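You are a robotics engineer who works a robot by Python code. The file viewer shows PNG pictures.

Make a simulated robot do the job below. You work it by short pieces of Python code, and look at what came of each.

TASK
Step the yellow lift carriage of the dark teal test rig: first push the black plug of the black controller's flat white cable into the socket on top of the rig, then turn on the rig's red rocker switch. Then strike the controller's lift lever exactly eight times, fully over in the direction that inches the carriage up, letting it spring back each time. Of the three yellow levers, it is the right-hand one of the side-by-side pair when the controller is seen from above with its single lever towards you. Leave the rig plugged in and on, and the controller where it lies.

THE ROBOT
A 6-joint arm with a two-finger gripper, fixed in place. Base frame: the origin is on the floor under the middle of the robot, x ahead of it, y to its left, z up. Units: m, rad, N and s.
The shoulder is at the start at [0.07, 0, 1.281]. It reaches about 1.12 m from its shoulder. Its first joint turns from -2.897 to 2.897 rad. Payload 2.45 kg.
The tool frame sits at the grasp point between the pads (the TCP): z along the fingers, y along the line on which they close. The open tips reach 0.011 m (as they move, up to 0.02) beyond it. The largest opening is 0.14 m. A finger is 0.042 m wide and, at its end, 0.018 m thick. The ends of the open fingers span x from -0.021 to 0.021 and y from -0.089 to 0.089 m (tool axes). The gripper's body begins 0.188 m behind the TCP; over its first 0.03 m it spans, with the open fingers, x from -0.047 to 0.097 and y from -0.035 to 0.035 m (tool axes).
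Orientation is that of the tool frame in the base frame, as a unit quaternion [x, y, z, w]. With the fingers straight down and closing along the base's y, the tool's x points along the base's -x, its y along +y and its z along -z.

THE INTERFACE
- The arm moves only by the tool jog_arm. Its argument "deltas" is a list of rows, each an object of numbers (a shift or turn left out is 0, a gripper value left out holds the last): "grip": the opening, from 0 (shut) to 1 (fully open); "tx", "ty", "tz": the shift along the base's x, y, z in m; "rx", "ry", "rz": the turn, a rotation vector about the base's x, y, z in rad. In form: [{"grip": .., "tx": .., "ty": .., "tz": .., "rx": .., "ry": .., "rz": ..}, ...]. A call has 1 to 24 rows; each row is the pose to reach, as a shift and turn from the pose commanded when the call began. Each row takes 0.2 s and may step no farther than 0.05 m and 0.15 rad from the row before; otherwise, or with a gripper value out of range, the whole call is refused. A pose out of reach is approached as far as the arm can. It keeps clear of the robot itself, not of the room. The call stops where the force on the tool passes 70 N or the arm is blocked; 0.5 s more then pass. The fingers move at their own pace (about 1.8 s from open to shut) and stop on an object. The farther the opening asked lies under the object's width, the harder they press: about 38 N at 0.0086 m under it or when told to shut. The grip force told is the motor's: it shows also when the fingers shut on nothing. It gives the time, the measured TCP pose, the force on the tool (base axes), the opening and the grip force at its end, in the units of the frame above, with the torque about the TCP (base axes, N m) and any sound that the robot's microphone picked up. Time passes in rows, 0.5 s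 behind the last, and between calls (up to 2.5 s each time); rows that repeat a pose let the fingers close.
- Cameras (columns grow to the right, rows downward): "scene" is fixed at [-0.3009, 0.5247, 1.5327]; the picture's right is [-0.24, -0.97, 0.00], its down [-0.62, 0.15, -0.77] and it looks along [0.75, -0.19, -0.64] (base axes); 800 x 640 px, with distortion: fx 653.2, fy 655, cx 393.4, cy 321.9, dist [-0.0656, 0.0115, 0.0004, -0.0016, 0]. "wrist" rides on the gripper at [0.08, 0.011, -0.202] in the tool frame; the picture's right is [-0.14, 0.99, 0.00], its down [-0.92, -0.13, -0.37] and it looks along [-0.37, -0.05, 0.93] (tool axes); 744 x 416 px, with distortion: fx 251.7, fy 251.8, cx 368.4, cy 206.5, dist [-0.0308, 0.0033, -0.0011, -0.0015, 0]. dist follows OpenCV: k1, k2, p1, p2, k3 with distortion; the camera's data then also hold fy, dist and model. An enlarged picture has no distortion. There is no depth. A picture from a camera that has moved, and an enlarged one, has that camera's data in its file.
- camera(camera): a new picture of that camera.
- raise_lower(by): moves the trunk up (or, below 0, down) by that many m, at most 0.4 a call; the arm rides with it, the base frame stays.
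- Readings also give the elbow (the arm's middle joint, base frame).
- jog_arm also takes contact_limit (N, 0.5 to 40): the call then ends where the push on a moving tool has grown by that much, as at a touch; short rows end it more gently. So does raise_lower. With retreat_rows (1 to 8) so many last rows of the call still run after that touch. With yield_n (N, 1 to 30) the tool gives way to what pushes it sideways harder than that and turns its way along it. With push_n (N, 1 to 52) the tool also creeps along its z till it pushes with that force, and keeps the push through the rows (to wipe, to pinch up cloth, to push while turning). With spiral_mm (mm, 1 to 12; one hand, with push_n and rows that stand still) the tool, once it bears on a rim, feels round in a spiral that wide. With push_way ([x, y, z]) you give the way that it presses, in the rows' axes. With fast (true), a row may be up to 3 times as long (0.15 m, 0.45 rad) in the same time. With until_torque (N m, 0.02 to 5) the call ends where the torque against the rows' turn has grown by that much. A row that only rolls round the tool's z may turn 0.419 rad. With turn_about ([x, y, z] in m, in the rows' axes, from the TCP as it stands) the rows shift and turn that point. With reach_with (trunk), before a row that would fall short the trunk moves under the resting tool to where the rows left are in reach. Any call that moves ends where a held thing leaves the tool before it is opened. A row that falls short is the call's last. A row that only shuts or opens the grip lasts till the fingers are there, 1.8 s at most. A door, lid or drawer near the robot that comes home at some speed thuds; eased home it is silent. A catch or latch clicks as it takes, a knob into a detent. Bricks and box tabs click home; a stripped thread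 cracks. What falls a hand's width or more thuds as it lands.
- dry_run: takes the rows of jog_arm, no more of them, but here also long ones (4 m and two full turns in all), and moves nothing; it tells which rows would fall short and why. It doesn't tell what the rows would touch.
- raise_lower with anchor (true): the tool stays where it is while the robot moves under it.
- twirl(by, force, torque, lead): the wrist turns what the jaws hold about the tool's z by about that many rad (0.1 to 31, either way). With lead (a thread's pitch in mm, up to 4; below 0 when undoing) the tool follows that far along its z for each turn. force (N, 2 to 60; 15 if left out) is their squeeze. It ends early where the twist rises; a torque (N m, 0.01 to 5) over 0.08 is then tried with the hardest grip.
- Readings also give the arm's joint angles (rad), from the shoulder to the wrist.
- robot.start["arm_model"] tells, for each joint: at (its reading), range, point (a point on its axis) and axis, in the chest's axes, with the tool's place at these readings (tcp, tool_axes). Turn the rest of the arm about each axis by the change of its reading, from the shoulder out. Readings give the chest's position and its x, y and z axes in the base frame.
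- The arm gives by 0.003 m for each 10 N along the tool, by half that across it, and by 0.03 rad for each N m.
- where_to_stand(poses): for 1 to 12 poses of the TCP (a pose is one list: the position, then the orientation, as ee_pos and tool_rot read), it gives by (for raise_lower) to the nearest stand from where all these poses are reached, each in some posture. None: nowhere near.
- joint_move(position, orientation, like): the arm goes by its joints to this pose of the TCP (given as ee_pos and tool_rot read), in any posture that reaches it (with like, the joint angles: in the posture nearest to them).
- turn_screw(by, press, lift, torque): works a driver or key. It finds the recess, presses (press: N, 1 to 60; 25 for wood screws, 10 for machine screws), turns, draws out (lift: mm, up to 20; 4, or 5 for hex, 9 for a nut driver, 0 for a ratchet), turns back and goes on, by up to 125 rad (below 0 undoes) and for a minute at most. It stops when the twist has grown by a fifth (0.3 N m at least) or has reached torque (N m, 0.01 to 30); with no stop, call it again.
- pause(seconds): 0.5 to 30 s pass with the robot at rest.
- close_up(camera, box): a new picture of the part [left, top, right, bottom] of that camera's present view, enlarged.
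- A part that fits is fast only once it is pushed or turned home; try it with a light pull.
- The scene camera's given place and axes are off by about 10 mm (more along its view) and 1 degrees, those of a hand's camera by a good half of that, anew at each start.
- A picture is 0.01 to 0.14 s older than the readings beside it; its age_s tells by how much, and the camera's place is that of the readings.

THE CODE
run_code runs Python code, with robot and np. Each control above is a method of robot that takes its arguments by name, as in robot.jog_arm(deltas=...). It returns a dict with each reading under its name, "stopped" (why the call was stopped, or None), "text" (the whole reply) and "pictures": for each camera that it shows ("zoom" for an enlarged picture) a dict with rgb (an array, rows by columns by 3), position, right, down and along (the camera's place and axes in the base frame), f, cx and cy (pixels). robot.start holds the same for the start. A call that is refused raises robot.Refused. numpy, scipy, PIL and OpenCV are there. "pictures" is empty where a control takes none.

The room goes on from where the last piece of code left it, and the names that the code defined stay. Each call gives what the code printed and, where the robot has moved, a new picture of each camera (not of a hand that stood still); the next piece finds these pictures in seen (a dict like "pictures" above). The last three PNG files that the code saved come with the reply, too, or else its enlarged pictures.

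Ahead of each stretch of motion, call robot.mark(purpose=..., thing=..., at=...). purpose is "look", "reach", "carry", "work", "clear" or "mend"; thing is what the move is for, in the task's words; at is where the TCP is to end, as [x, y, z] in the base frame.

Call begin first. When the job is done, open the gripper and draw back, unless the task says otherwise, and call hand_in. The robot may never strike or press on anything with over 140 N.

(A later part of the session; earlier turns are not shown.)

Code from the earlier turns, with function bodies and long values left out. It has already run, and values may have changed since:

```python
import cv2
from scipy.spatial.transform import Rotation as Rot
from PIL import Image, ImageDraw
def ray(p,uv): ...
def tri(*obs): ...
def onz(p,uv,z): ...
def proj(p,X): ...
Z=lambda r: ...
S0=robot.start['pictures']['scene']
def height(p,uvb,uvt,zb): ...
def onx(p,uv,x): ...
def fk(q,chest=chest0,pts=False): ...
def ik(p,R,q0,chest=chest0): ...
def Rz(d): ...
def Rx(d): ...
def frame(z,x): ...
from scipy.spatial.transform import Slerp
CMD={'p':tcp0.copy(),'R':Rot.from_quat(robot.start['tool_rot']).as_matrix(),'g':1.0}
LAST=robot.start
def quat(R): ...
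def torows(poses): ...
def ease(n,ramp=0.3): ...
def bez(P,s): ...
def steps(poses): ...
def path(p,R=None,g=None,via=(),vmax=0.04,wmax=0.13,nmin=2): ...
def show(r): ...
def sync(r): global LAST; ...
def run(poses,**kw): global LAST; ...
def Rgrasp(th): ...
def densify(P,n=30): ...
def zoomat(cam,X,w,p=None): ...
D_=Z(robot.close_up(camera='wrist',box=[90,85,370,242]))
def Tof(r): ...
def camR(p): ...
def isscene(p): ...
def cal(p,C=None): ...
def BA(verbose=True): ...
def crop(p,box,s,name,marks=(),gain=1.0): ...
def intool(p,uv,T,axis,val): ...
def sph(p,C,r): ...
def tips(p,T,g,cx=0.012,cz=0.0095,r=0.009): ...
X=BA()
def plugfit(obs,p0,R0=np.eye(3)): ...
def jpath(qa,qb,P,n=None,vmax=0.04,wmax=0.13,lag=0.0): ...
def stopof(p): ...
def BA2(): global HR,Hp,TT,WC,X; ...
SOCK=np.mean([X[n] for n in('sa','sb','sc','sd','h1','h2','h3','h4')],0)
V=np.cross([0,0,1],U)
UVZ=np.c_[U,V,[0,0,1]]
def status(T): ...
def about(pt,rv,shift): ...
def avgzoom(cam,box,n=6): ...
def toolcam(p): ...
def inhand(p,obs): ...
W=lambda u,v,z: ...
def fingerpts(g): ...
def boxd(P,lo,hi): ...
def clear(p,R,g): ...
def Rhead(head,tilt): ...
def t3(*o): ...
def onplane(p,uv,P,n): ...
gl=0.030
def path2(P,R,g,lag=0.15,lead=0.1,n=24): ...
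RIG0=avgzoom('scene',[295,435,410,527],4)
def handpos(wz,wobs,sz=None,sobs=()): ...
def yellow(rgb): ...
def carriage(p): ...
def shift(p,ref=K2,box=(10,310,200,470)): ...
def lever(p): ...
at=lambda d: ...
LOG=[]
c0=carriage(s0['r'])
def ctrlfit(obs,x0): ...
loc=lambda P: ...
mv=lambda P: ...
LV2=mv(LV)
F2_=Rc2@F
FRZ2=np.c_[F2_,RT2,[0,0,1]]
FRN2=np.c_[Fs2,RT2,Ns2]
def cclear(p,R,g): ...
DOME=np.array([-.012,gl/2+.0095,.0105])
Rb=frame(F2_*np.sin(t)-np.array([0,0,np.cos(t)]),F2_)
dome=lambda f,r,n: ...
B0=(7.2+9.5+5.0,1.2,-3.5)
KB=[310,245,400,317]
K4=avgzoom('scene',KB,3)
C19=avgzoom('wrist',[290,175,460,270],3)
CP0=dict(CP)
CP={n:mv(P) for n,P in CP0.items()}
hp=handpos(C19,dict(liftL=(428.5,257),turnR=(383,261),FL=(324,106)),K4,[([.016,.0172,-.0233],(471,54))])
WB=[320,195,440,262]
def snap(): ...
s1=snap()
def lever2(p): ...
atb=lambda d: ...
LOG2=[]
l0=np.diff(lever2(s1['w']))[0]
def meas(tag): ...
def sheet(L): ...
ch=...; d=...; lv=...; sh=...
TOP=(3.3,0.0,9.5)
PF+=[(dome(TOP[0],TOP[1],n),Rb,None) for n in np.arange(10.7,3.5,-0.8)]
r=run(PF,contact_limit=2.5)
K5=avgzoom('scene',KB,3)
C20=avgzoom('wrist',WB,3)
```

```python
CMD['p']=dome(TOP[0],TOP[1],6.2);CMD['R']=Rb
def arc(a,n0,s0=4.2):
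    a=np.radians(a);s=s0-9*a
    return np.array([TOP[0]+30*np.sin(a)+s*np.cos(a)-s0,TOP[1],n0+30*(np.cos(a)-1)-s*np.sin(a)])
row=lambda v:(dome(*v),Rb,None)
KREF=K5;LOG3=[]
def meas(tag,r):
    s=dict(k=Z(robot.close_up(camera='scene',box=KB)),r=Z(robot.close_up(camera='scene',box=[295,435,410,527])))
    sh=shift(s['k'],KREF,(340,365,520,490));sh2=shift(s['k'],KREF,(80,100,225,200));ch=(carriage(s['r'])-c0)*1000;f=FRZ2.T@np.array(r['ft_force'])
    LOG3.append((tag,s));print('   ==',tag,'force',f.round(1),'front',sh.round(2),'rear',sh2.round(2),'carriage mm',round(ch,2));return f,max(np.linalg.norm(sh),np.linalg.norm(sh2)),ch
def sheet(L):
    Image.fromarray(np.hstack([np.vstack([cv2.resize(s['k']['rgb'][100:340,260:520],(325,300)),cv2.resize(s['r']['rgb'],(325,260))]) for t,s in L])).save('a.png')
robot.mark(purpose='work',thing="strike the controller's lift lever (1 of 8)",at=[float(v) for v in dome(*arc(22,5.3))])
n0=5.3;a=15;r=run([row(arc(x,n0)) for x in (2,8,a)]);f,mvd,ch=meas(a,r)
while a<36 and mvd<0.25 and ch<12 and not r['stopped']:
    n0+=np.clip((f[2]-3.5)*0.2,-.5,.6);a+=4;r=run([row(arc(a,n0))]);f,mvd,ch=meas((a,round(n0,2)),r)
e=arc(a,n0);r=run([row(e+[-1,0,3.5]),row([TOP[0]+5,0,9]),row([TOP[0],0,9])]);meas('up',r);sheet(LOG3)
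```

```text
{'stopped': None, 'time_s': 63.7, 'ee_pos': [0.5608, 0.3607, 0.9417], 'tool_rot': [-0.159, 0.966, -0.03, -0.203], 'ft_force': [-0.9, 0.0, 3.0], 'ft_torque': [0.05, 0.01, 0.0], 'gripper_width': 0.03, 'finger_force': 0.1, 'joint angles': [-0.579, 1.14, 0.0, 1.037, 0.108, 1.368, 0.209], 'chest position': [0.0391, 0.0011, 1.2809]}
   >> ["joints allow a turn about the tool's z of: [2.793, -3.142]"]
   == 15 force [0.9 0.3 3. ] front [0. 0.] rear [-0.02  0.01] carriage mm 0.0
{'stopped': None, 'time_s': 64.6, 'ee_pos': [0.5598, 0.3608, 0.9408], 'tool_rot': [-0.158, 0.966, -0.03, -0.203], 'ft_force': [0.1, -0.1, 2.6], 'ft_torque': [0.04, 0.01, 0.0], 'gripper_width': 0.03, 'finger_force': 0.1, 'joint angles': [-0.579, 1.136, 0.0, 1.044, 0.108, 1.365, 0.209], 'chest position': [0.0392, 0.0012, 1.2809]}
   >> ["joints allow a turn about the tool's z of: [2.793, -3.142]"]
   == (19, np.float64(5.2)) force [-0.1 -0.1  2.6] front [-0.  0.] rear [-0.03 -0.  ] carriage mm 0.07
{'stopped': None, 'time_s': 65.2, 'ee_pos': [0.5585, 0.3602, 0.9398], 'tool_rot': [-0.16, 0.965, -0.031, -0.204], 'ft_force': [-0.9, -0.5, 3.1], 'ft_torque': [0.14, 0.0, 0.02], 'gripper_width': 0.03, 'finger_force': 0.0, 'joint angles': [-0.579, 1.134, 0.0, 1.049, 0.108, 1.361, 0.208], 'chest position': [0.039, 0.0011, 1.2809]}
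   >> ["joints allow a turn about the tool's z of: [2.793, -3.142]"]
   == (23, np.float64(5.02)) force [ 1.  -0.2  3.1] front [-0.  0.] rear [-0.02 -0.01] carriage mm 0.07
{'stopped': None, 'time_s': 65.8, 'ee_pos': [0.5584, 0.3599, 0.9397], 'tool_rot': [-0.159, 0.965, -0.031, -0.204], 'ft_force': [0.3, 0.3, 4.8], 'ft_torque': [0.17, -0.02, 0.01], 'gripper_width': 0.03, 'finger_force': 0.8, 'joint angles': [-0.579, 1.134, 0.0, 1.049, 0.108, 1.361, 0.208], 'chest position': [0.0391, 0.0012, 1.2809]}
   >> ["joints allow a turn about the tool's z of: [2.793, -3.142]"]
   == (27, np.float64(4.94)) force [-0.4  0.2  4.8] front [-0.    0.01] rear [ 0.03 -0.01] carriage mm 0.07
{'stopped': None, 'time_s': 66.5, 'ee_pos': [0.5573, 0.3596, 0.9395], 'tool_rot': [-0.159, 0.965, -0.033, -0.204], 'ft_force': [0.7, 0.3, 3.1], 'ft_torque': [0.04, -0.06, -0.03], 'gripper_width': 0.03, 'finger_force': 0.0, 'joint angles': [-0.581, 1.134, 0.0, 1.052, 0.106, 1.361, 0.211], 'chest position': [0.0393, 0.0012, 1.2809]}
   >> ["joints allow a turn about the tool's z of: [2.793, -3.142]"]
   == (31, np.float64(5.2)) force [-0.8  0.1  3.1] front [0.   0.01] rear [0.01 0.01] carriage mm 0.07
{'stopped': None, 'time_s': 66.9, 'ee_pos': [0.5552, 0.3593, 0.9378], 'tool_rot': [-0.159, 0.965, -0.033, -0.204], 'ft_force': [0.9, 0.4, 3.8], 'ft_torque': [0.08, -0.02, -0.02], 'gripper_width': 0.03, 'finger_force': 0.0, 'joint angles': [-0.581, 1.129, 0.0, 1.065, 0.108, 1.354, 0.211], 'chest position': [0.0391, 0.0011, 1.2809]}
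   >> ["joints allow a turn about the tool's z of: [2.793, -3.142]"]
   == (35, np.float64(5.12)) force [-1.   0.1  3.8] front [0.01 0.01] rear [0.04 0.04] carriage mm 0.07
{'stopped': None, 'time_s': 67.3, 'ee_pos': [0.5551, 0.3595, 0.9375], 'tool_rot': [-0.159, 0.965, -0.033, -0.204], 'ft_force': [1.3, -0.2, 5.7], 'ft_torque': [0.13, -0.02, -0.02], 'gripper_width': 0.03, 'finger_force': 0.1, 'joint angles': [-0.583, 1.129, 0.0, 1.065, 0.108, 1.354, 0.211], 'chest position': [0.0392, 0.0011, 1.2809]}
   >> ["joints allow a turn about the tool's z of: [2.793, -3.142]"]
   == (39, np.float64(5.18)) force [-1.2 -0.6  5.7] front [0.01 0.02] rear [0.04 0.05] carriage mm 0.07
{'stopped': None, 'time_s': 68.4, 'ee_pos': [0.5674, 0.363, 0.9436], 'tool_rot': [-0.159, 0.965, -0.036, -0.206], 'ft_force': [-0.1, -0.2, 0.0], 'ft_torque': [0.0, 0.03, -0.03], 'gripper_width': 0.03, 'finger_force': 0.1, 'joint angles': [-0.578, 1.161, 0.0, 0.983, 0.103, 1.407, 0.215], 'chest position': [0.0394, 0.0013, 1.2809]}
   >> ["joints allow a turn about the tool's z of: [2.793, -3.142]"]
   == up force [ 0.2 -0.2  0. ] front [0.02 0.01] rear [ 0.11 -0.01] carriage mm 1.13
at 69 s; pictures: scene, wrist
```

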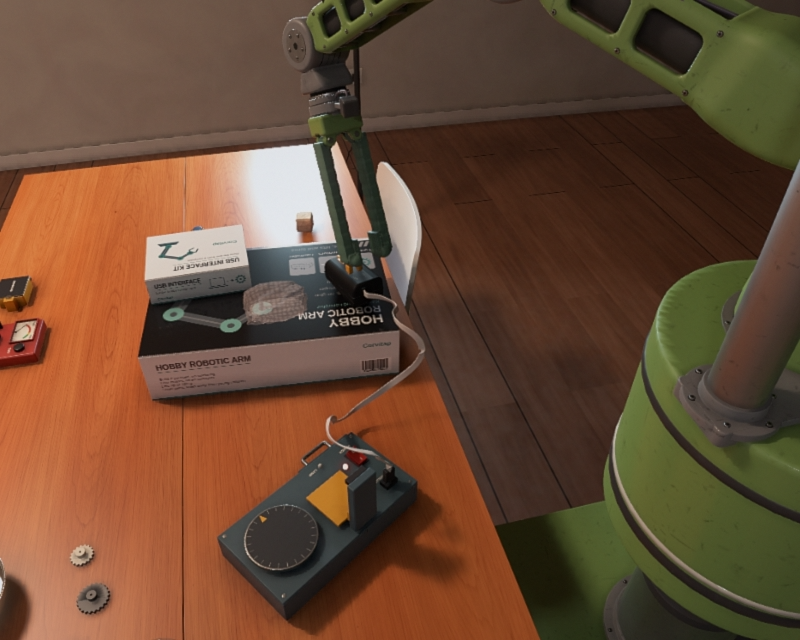

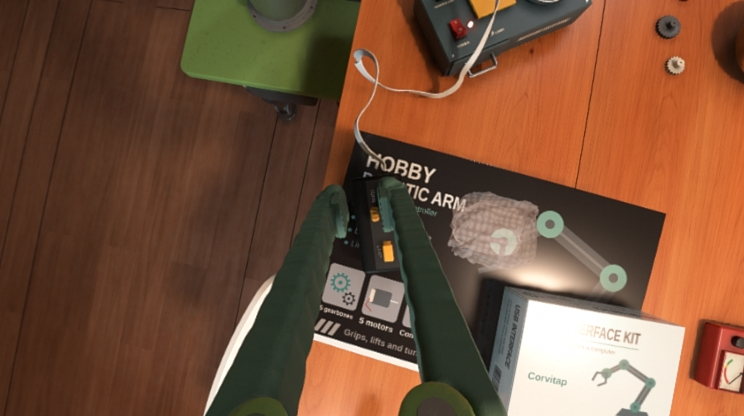

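```python
def sheet(L,name='a.png'):
    T=[cv2.resize(s['k']['rgb'][130:310,290:490],(300,270),interpolation=cv2.INTER_CUBIC) for t,s in L]
    while len(T)%4: T.append(np.zeros_like(T[0]))
    Image.fromarray(np.vstack([np.hstack(T[i:i+4]) for i in range(0,len(T),4)])).save(name)
sheet(LOG3)
RIG1=avgzoom('scene',[295,435,410,527],4);print((carriage(RIG1)-c0)*1000,[(carriage(s['r'])-c0)*1000 for t,s in LOG3])
Image.fromarray(np.hstack([cv2.resize(p['rgb'][230:640,50:420].astype(np.uint8),(555,615)) for p in (RIG0,RIG1)])).save('b.png')
g=lambda p:p['rgb'].astype(float)/p['rgb'][380:480,200:300].mean((0,1))
Image.fromarray(np.clip(128+150*(g(RIG1)-g(LOG3[0][1]['r'])),0,255).astype(np.uint8)).save('c.png')
```

```text
1.1210596947530682 [np.float64(0.0), np.float64(0.06901326624886295), np.float64(0.06901326624886295), np.float64(0.06901326624886295), np.float64(0.06901326624886295), np.float64(0.06901326624886295), np.float64(0.06901326624886295), np.float64(1.1330326560071713)]
at 69 s; pictures: a.png, b.png, c.png
```

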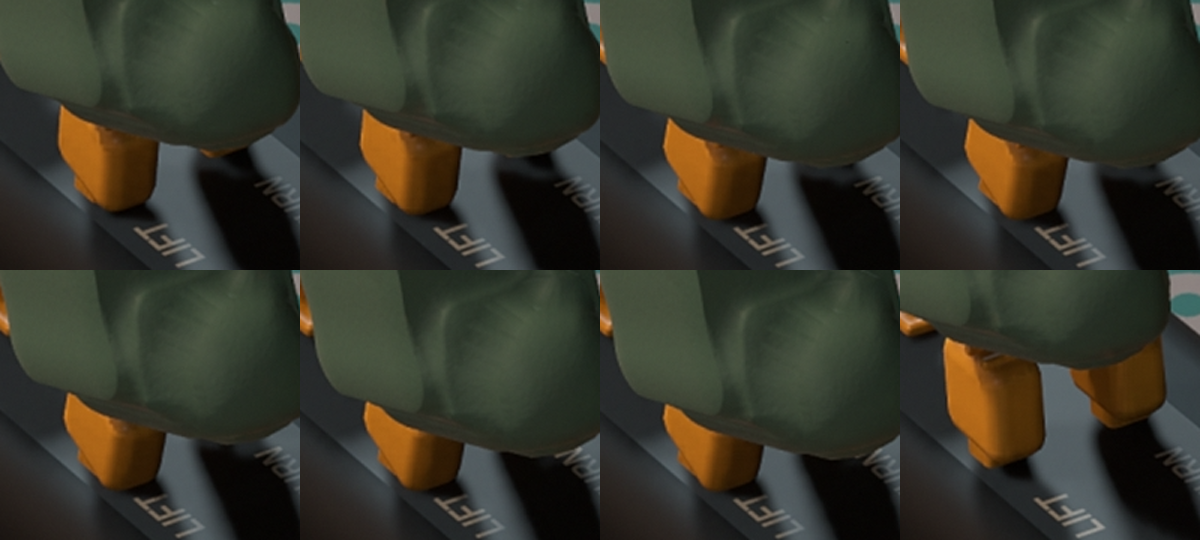

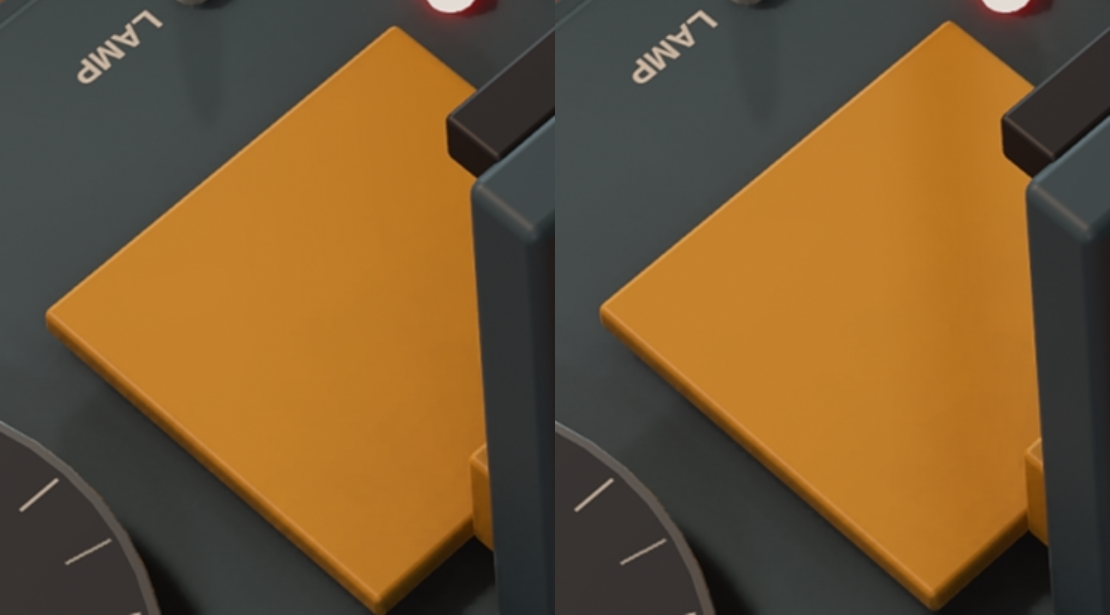

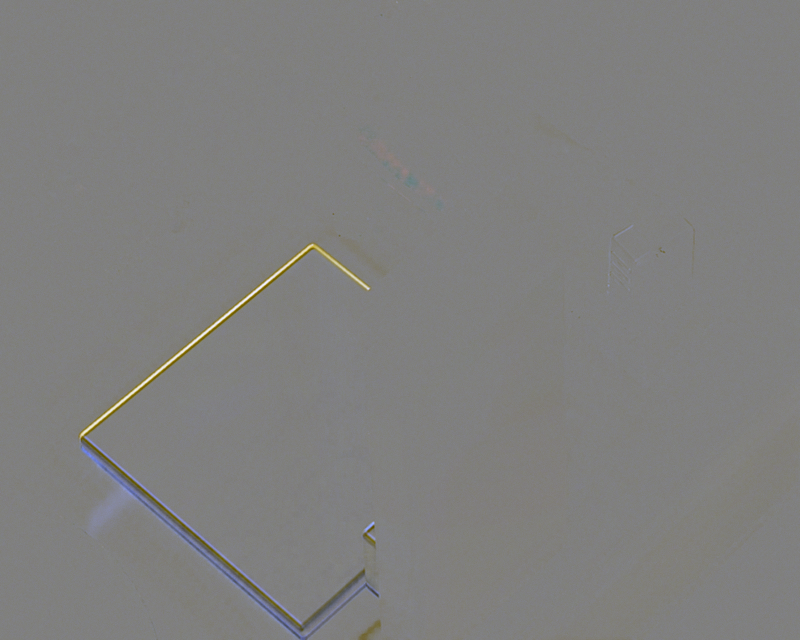

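```python
def carr(p):
    g=lambda a:np.asarray(a)[...,0].astype(np.float32)
    t=g(RIG0['rgb'])[405:480,65:150];im=g(p['rgb'])[305:490,35:160]
    r=cv2.matchTemplate(im,t,cv2.TM_CCOEFF_NORMED);y,x=np.unravel_index(r.argmax(),r.shape);a,b,c=r[y-1:y+2,x]
    dy=y-100+0.5*(a-c)/(a-2*b+c);q=cal(p);return dy/(proj(q,X['car2']+[0,0,.001])-proj(q,X['car2']))[1]
print([round(carr(s['r']),2) for t,s in LOG+LOG2+LOG3],carr(RIG1))
H=[carr(RIG1)]
def strike(k):
    n0=5.1;e=arc(37,n0)
    robot.mark(purpose='work',thing="strike the controller's lift lever (%d of 8)"%k,at=[float(v) for v in dome(*e)])
    r=run([row(arc(0,6.0)),row(arc(2,n0)),row(arc(14,n0)),row(arc(28,n0)),row(arc(36,n0)),row(e),row(e+[-1,0,3.5]),row([TOP[0]+5,0,9]),row([TOP[0],0,9])])
    f,mvd,ch=meas(k,r);p=avgzoom('scene',[295,435,410,527],2);H.append(carr(p));print('   carriage',round(carr(LOG3[-1][1]['r']),2),np.round(H,2));return mvd
strike(2);sheet(LOG3[-2:])
```

```text
[np.float64(-0.0), np.float64(-0.0), np.float64(-0.0), np.float64(-0.0), np.float64(-0.0), np.float64(-0.0), np.float64(-0.0), np.float64(0.0), np.float64(0.0), np.float64(0.0), np.float64(0.01), np.float64(0.0), np.float64(0.0), np.float64(1.01)] 1.0121598413964688
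{'stopped': None, 'time_s': 70.7, 'ee_pos': [0.5688, 0.3617, 0.9435], 'tool_rot': [-0.159, 0.965, -0.036, -0.206], 'ft_force': [-0.6, 0.1, 0.1], 'ft_torque': [0.05, 0.01, -0.01], 'gripper_width': 0.03, 'finger_force': 0.1, 'joint angles': [-0.578, 1.161, 0.0, 0.983, 0.101, 1.408, 0.213], 'chest position': [0.0394, 0.0013, 1.2809]}
   >> ["joints allow a turn about the tool's z of: [2.793, -3.142]"]
   == 2 force [0.5 0.3 0.1] front [-0.22  0.23] rear [0.18 0.02] carriage mm 1.13
   carriage 1.02 [1.01 1.02]
at 71 s; pictures: scene, wrist, a.png
```

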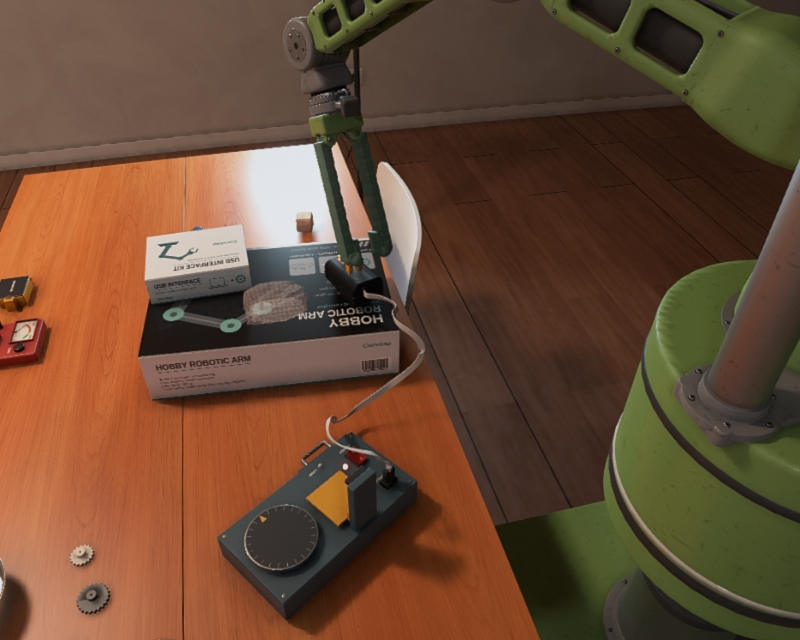

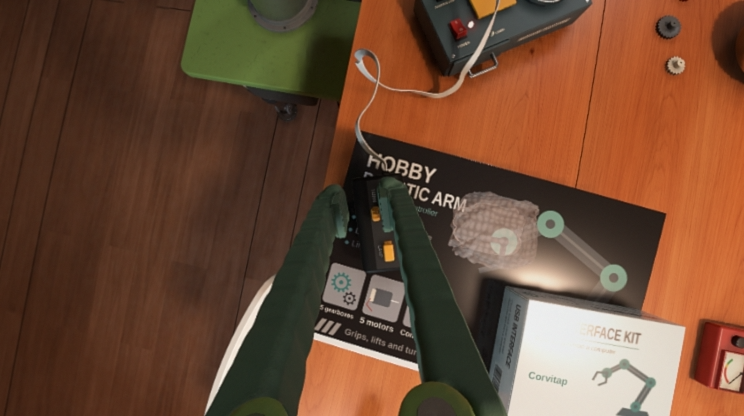

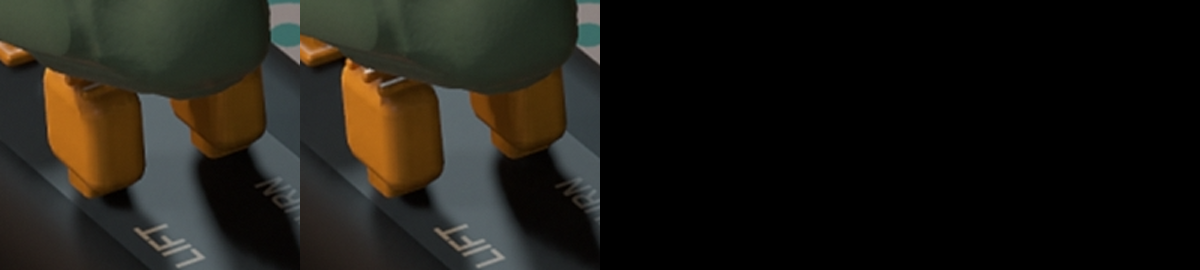

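```python
print(carr(avgzoom('scene',[295,435,410,527],2)))
def kmask(p):
    a=np.asarray(p['rgb']).astype(float);a=cv2.resize(a[150:300,300:420],None,fx=4,fy=4,interpolation=cv2.INTER_CUBIC);m=((a[...,0]-a[...,2])/(a[...,0]+a[...,2]+25)>0.42).astype(np.uint8)
    n,l,st,c=cv2.connectedComponentsWithStats(m);return l==1+np.argmax(st[1:,4])
def feats(p):
    ys,xs=np.where(kmask(p));x=xs/4+300;y=ys/4+150;return np.array([np.sort(y)[-30:].mean(),np.sort(x)[-30:].mean(),np.sort(x+y)[-30:].mean(),np.sort(x)[:30].mean()])
f0=feats(LOG3[7][1]['k']);print('touch',feats(K5)-f0)
for t,s in LOG3: print(t,feats(s['k'])-f0)
def model(a,piv=-22):
    a=np.radians(a);P=[]
    for f in (-5.2,5.2):
        for rr in (-2,2):
            for n in (-3.2,-13.3):
                h=n-piv;c=np.array([f*np.cos(a)+h*np.sin(a),rr,piv-f*np.sin(a)+h*np.cos(a)]);P+=sph(K5,LV2+FRN2@c/1000,.002)
    P=np.array(P);return np.array([P[:,1].max(),P[:,0].max(),P.sum(1).max(),P[:,0].min()])
print(f0,model(0))
for a in (5,10,15,20,25,30,35): print(a,model(a)-model(0))
T=[cv2.resize(s['k']['rgb'][170:300,310:420],(440,520),interpolation=cv2.INTER_CUBIC) for t,s in [LOG3[i] for i in (2,4,6)]];Image.fromarray(np.hstack(T)).save('a.png')
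```

```text
1.0165525681771426
touch [-1.0417 -1.0917 -3.325  -2.4417]
15 [ 9.8667  8.9333 18.8667  8.8167]
(19, np.float64(5.2)) [11.275  10.7583 23.05    9.9333]
(23, np.float64(5.02)) [14.4167 13.75   28.3417 12.4333]
(27, np.float64(4.94)) [14.425  14.9667 29.6667 13.7333]
(31, np.float64(5.2)) [14.85   13.5    29.65   12.4917]
(35, np.float64(5.12)) [15.125  12.1833 28.975  12.5167]
(39, np.float64(5.18)) [15.525  11.6833 29.8583 12.4167]
up [0. 0. 0. 0.]
2 [-0.4917 -0.95   -2.3    -2.3833]
[261.05   385.375  630.625  319.9417] [257.4104 396.6635 641.128  324.085 ]
5 [3.896  2.1755 6.0622 4.1142]
10 [ 7.9867  4.3188 12.2298  8.3821]
15 [12.2404  8.6917 18.4549 10.799 ]
20 [16.6237 12.9275 24.6889 12.9293]
25 [21.1026 16.9923 30.8831 15.1376]
30 [25.6421 20.8534 36.9891 17.4069]
35 [30.2067 24.4798 42.9594 19.7199]
at 71 s; pictures: a.png
```

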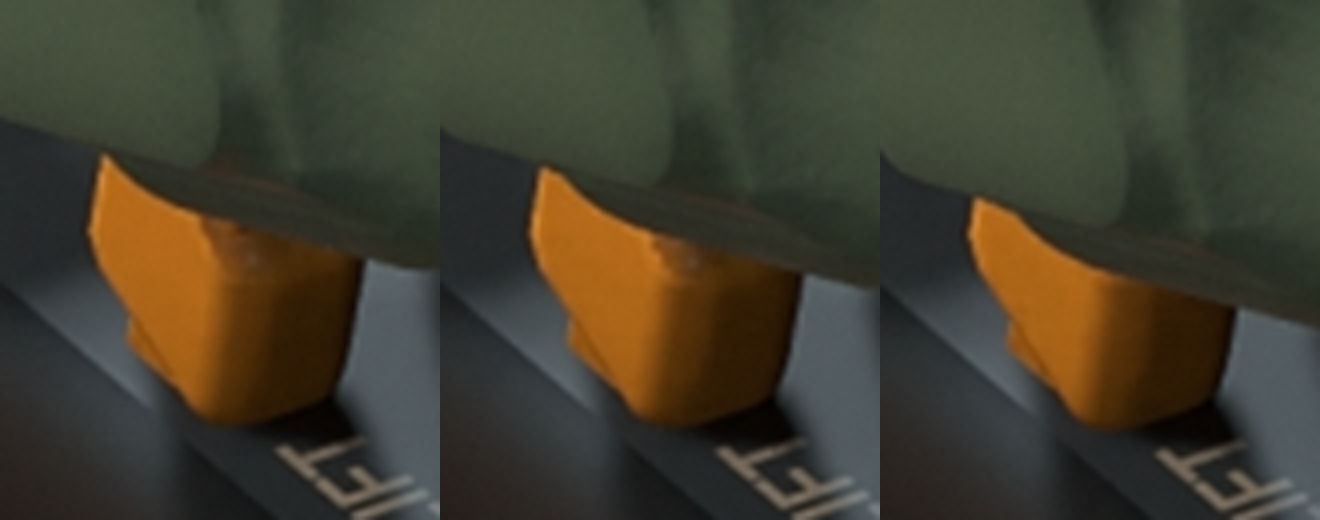

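```python
robot.mark(purpose='work',thing="strike the controller's lift lever (2 of 8)",at=[float(v) for v in dome(*arc(28,4.7))])
fb=feats(LOG3[-1][1]['k']);i0=len(LOG3)
def meas2(tag,r):
    f,mvd,ch=meas(tag,r);s=LOG3[-1][1];ft=feats(s['k'])-fb;print('      knob',ft.round(1),'carriage',round(carr(s['r']),2));return f,ft
n0=4.7
r=run([row([TOP[0],0,7]),row([TOP[0],0,5.4]),row([TOP[0],0,n0])]);meas2('touch',r)
a=28;r=run([row(arc(x,n0)) for x in (6,14,22,a)]);f,ft=meas2(a,r)
sheet(LOG3[i0:]+[LOG3[3]])
```

```text
{'stopped': None, 'time_s': 71.8, 'ee_pos': [0.5675, 0.3646, 0.941], 'tool_rot': [-0.159, 0.965, -0.034, -0.206], 'ft_force': [-0.4, -0.3, 4.2], 'ft_torque': [0.11, 0.02, -0.02], 'gripper_width': 0.0297, 'finger_force': 0.0, 'joint angles': [-0.578, 1.162, 0.0, 0.984, 0.103, 1.403, 0.213], 'chest position': [0.0393, 0.0012, 1.281]}
   >> ["joints allow a turn about the tool's z of: [2.793, -3.142]"]
   == touch force [ 0.5 -0.2  4.2] front [-0.22  0.24] rear [0.13 0.03] carriage mm 1.19
      knob [ 0.  -1.6 -2.6 -2.6] carriage 1.02
{'stopped': None, 'time_s': 72.9, 'ee_pos': [0.5581, 0.3612, 0.9397], 'tool_rot': [-0.159, 0.965, -0.032, -0.204], 'ft_force': [0.7, -0.2, 3.9], 'ft_torque': [0.12, -0.03, -0.01], 'gripper_width': 0.0299, 'finger_force': 0.4, 'joint angles': [-0.581, 1.136, 0.0, 1.045, 0.106, 1.365, 0.211], 'chest position': [0.0393, 0.0012, 1.2809]}
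   >> ["joints allow a turn about the tool's z of: [2.793, -3.142]"]
   == 28 force [-0.6 -0.4  3.9] front [-0.22  0.24] rear [0.13 0.01] carriage mm 0.07
      knob [16.1 14.6 32.3 14.7] carriage 0.0
at 73 s; pictures: scene, wrist, a.png
```

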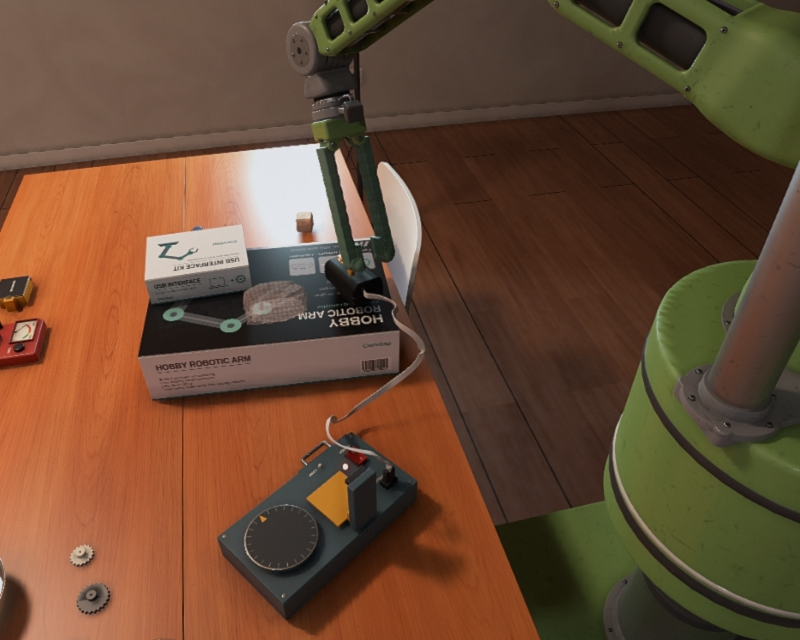

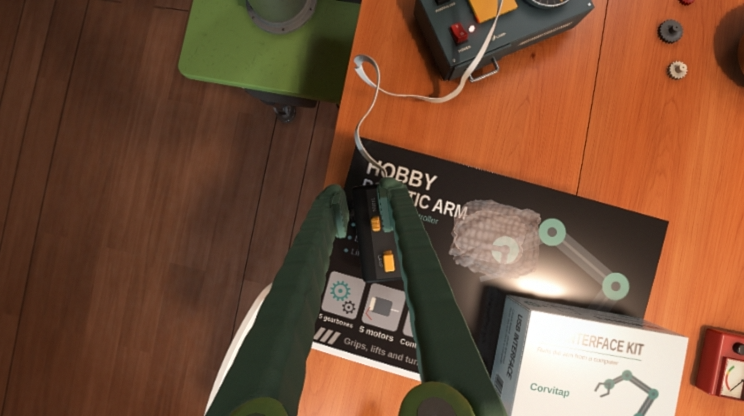

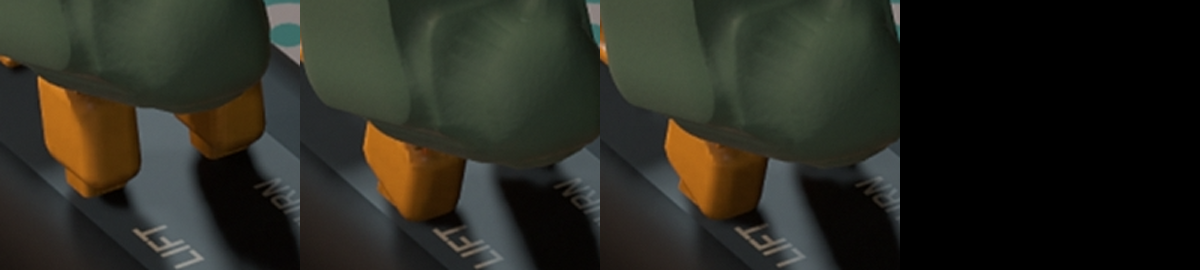

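```python
robot.mark(purpose='mend',thing="ease the lift lever back to neutral",at=[float(v) for v in dome(TOP[0],0,8)])
print(carr(avgzoom('scene',[295,435,410,527],1)))
r=run([row(arc(20,5.0)),row(arc(13,5.2)),row(arc(6,5.4)),row(arc(1,5.6)),row([TOP[0],0,7]),row([TOP[0],0,9])]);meas2('neutral',r)
```

```text
0.004043393041612879
{'stopped': None, 'time_s': 74.4, 'ee_pos': [0.5671, 0.3633, 0.9434], 'tool_rot': [-0.159, 0.965, -0.034, -0.205], 'ft_force': [0.2, -0.2, -0.8], 'ft_torque': [0.04, 0.03, 0.03], 'gripper_width': 0.0299, 'finger_force': 0.0, 'joint angles': [-0.578, 1.159, 0.0, 0.984, 0.103, 1.407, 0.215], 'chest position': [0.0393, 0.0012, 1.2809]}
   >> ["joints allow a turn about the tool's z of: [2.793, -3.142]"]
   == neutral force [-0.1 -0.3 -0.8] front [-0.51  0.23] rear [ 0.1  -0.01] carriage mm 0.07
      knob [ 0.  -1.2 -1.5 -1. ] carriage 0.0
at 74 s; pictures: scene, wrist, 332_zoom.png, 334_zoom.png, 335_zoom.png
```

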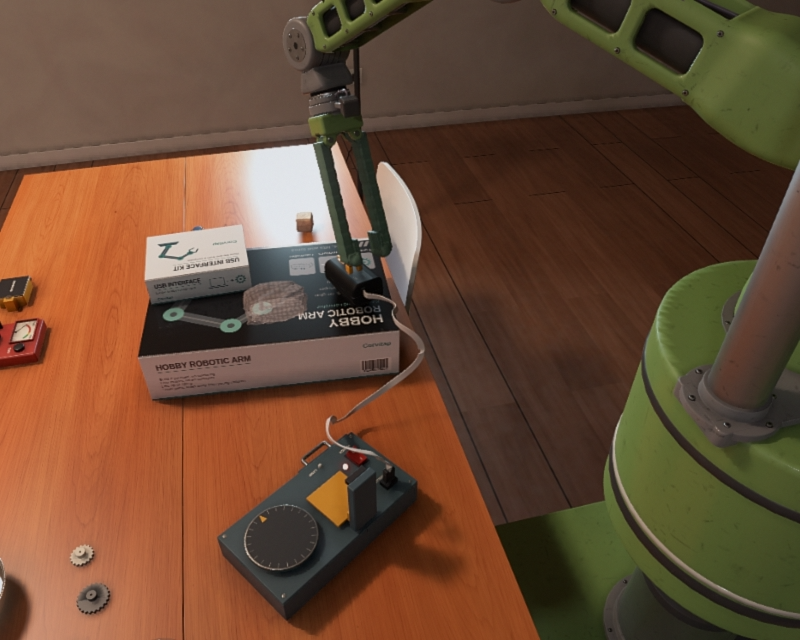

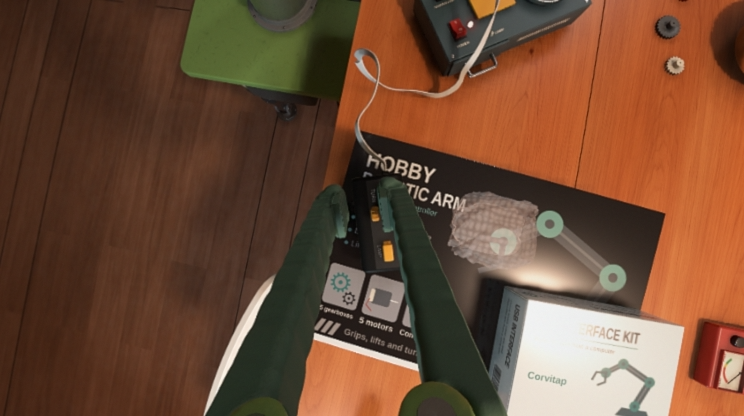

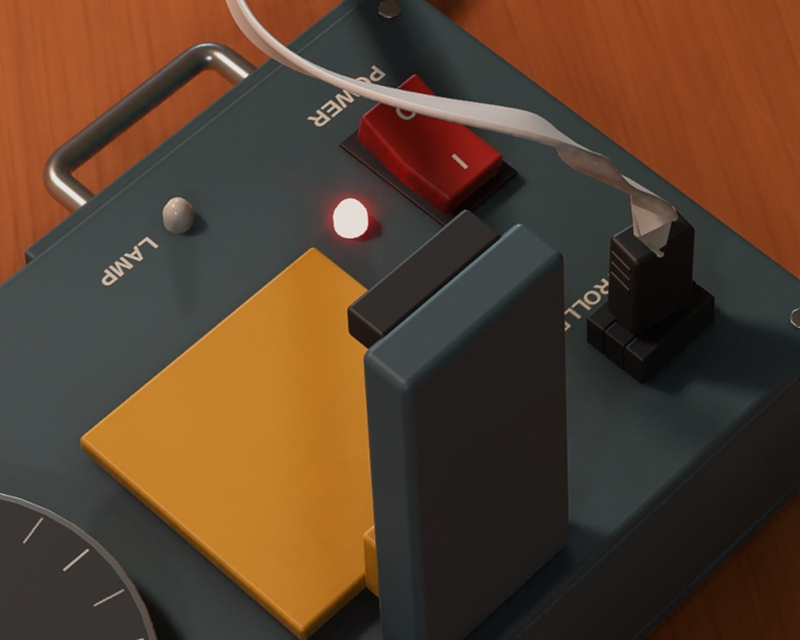

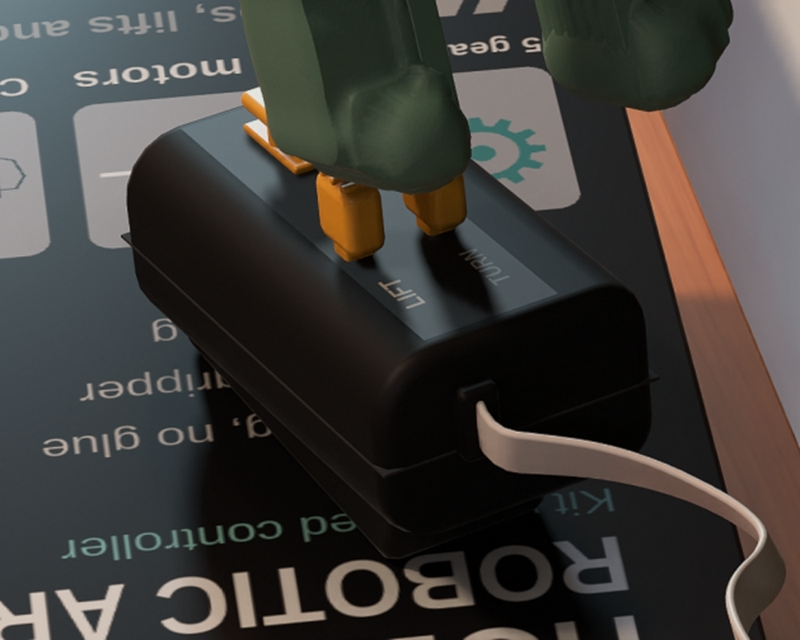

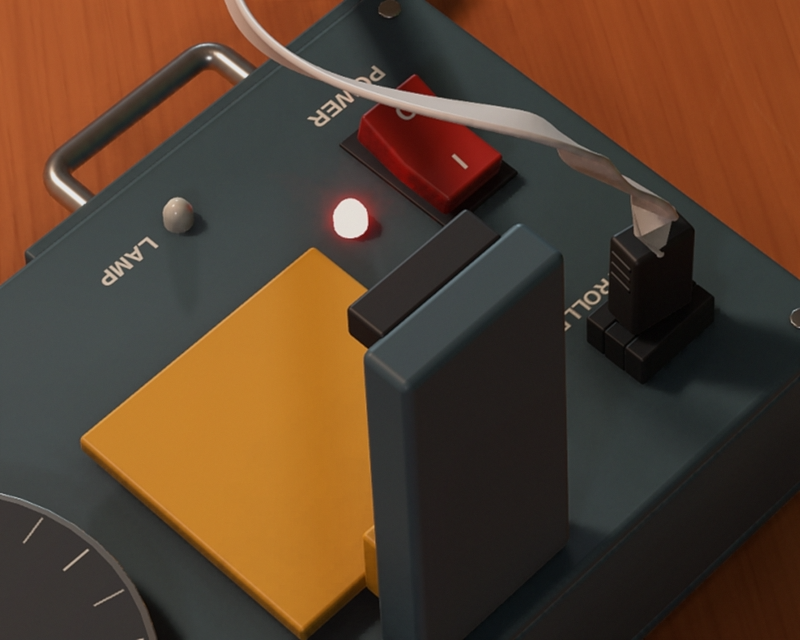

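```python
Rb24=Rb.copy();t=np.radians(32);Rb=frame(F2_*np.sin(t)-np.array([0,0,np.cos(t)]),F2_)
FB=-4.2;RB=0.4
def arcb(a,n0,s0=3.6):
    a=np.radians(a);s=s0-9*a
    return np.array([FB-(30*np.sin(a)+s*np.cos(a)-s0),RB,n0+30*(np.cos(a)-1)-s*np.sin(a)])
sl=Slerp([0,1],Rot.from_matrix([Rb24,Rb]));PG=[]
for s,n in ((.3,9.8),(.75,9.8),(1,8.5)):
    R=sl(s).as_matrix();PG.append((LV2+FRN2@np.array([TOP[0]+(FB-TOP[0])*s,RB*s,n])/1000-R@DOME,R,None))
print(cclear(dome(*arcb(26,4.8)),Rb,gl),ik(dome(*arcb(26,4.8)),Rb,LAST['joint angles']))
robot.mark(purpose='work',thing="strike the controller's lift lever (1 of 8)",at=[float(v) for v in dome(*arcb(25,4.8))])
i0=len(LOG3);n0=4.8
r=run(PG+[row([FB,RB,6.8]),row([FB,RB,5.4]),row([FB,RB,n0])]);f,ft=meas2('touch',r)
if 2<f[2]<7:
    r=run([row(arcb(x,n0)) for x in (6,14,21,25)]+[row(arcb(19,5.0)),row(arcb(12,5.3)),row(arcb(6,5.8)),row(arcb(2,7)),row([FB,RB,8.5])]);meas2('back1',r)
sheet(LOG3[i0:])
```

```text
[0.     0.0058 0.0112 0.0092] (array([-0.5594,  1.4829,  0.    ,  0.3777,  0.1275,  1.8252,  0.2317]), np.float64(4.3066887021176815e-12))
{'stopped': None, 'time_s': 75.8, 'ee_pos': [0.5749, 0.367, 0.9407], 'tool_rot': [-0.156, 0.948, -0.043, -0.273], 'ft_force': [0.5, 0.9, 3.7], 'ft_torque': [0.11, 0.02, -0.02], 'gripper_width': 0.0299, 'finger_force': 0.1, 'joint angles': [-0.562, 1.395, 0.0, 0.548, 0.129, 1.745, 0.223], 'chest position': [0.0389, 0.0011, 1.281]}
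   >> ["joints allow a turn about the tool's z of: [2.793, -3.142]"]
   == touch force [-0.8  0.7  3.7] front [-0.51  0.23] rear [0.14 0.01] carriage mm 0.07
      knob [0.8 0.1 1.8 2. ] carriage 0.0
{'stopped': None, 'time_s': 78.0, 'ee_pos': [0.5768, 0.3674, 0.9428], 'tool_rot': [-0.156, 0.949, -0.045, -0.272], 'ft_force': [-0.3, -0.2, -0.1], 'ft_torque': [-0.01, 0.02, 0.02], 'gripper_width': 0.0299, 'finger_force': 0.1, 'joint angles': [-0.564, 1.398, 0.0, 0.534, 0.127, 1.756, 0.225], 'chest position': [0.0394, 0.0013, 1.2809]}
   >> ["joints allow a turn about the tool's z of: [2.793, -3.142]", 'heard: thud']
   == back1 force [ 0.3 -0.1 -0.1] front [-0.1   0.43] rear [ 0.96 -0.04] carriage mm 12.45
      knob [  0.4   2.2   2.1 -17.5] carriage 12.25
at 78 s; pictures: scene, wrist, a.png
```

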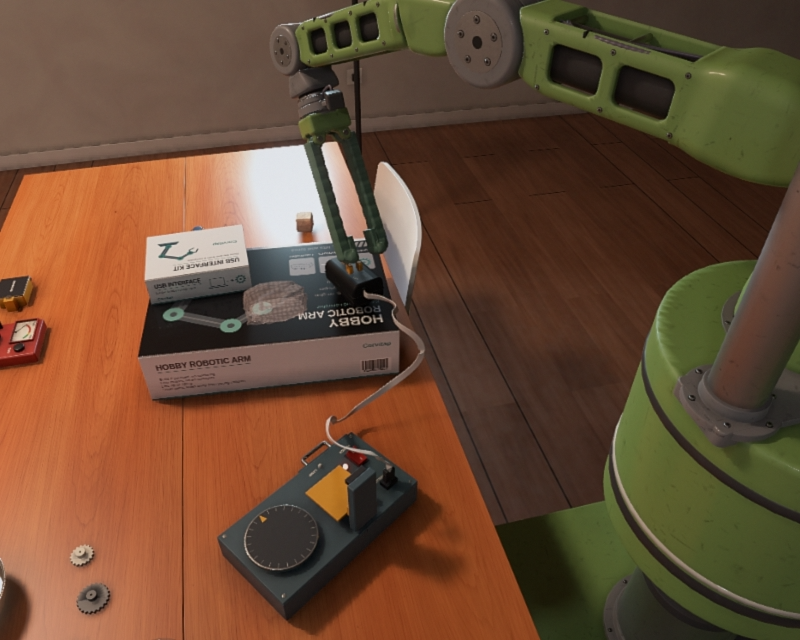

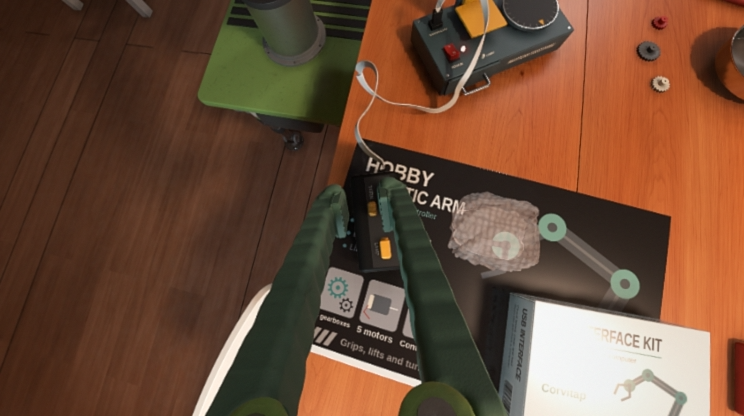

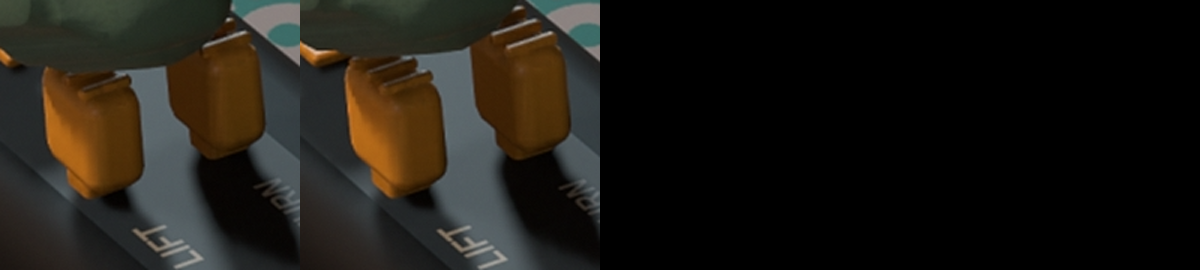

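```python
now=robot.camera(camera='scene')['pictures']['scene']
a=now['rgb'].astype(float);b=S0['rgb'].astype(float);b*=a[450:600,120:200].mean()/b[450:600,120:200].mean()
Image.fromarray(np.clip(128+(a-b)*2,0,255).astype(np.uint8)).save('a.png')
RW=avgzoom('wrist',[400,0,580,101],2);crop(RW,(0,0,744,416),1,'b.png',gain=1.4)
crop(D_,(190,90,380,290),4,'c.png',gain=1.4)
for uv in [(262,140),(322,218),(250,143),(334,234)]: print(uv,UVZ.T@(onplane(D_,uv,W(0,.064,0),V)-SOCK),UVZ.T@(onplane(D_,uv,W(0,.05,0),V)-SOCK))
H=[carr(avgzoom('scene',[295,435,410,527],1))];print(H)
```

```text
(262, 140) [-0.0041  0.064   0.0685] [-0.003   0.05    0.0735]
(322, 218) [-0.0025  0.064   0.0178] [-0.0015  0.05    0.0245]
(250, 143) [-0.0095  0.064   0.0692] [-0.0082  0.05    0.0741]
(334, 234) [-0.0022  0.064   0.0061] [-0.0012  0.05    0.0132]
[np.float64(12.2536620637606)]
at 78 s; pictures: a.png, b.png, c.png
```

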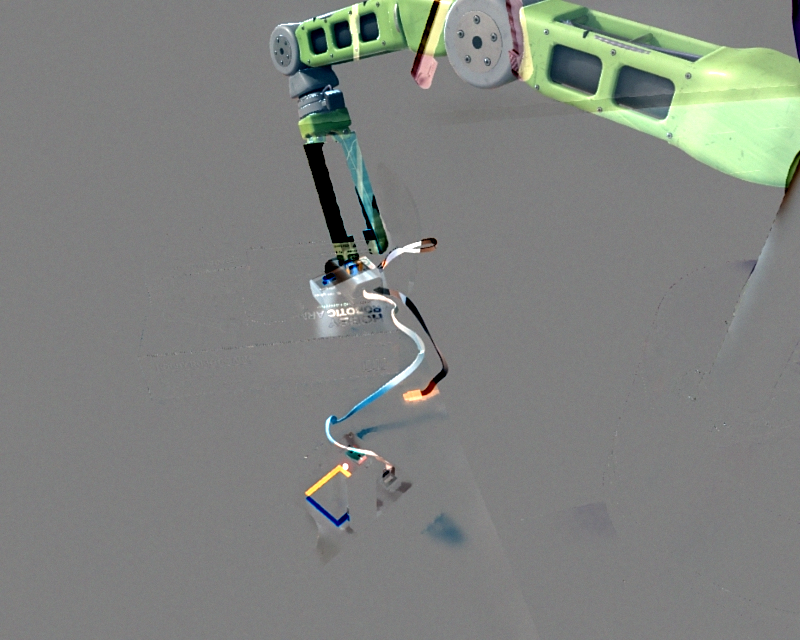

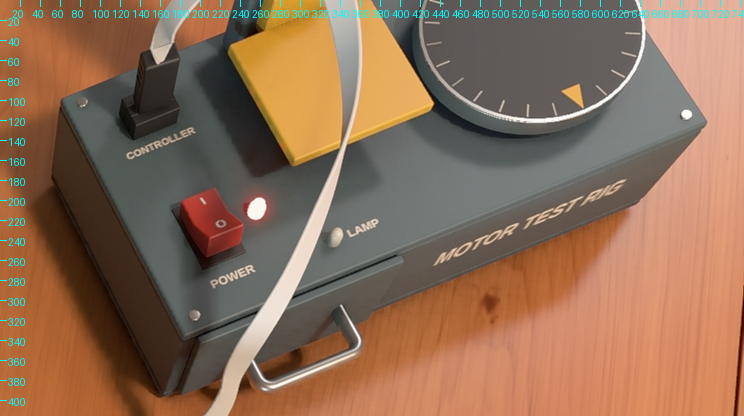

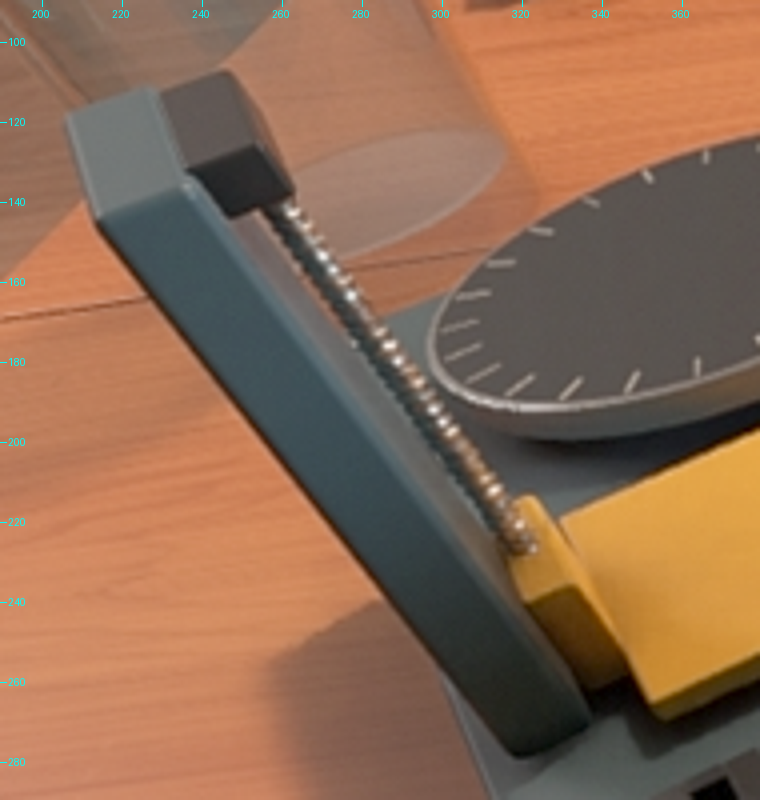

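```python
RBOX=[295,410,410,502];RIGB=avgzoom('scene',RBOX,2);hb=H[0];cb=carriage(RIGB)
def strike(k,pk=32,mid=13):
    n0=4.8
    robot.mark(purpose='work',thing="strike the controller's lift lever (%d of 8)"%k,at=[float(v) for v in dome(*arcb(25,n0))])
    t0=LAST['time_s']
    r=run([row([FB,RB,6.0]),row([FB,RB,n0]),row(arcb(3,n0)),row(arcb(pk,n0)),row(arcb(mid,5.2)),row(arcb(5,6.2)),row([FB,RB,8.5])])
    kk=Z(robot.close_up(camera='scene',box=KB));rr=Z(robot.close_up(camera='scene',box=RBOX))
    H.append(hb+(carriage(rr)-cb)*1000);sh=shift(kk,KREF,(340,365,520,490));sh2=shift(kk,KREF,(80,100,225,200))
    print('   == strike',k,'carriage',np.round(H,1),'front',sh.round(2),'rear',sh2.round(2));return r,sh,sh2
r,sh,sh2=strike(2)
```

```text
{'stopped': None, 'time_s': 79.8, 'ee_pos': [0.5773, 0.3675, 0.943], 'tool_rot': [-0.157, 0.948, -0.046, -0.274], 'ft_force': [0.4, -0.4, 0.3], 'ft_torque': [-0.03, 0.0, 0.01], 'gripper_width': 0.0299, 'finger_force': 0.1, 'joint angles': [-0.564, 1.4, 0.0, 0.529, 0.127, 1.759, 0.225], 'chest position': [0.0396, 0.0014, 1.2809]}
   >> ["joints allow a turn about the tool's z of: [2.793, -3.142]", 'heard: thud']
   == strike 2 carriage [12.3 17. ] front [-0.02  0.88] rear [1.34 0.18]
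at 80 s; pictures: scene, wrist, 349_zoom.png, 351_zoom.png, 352_zoom.png
```

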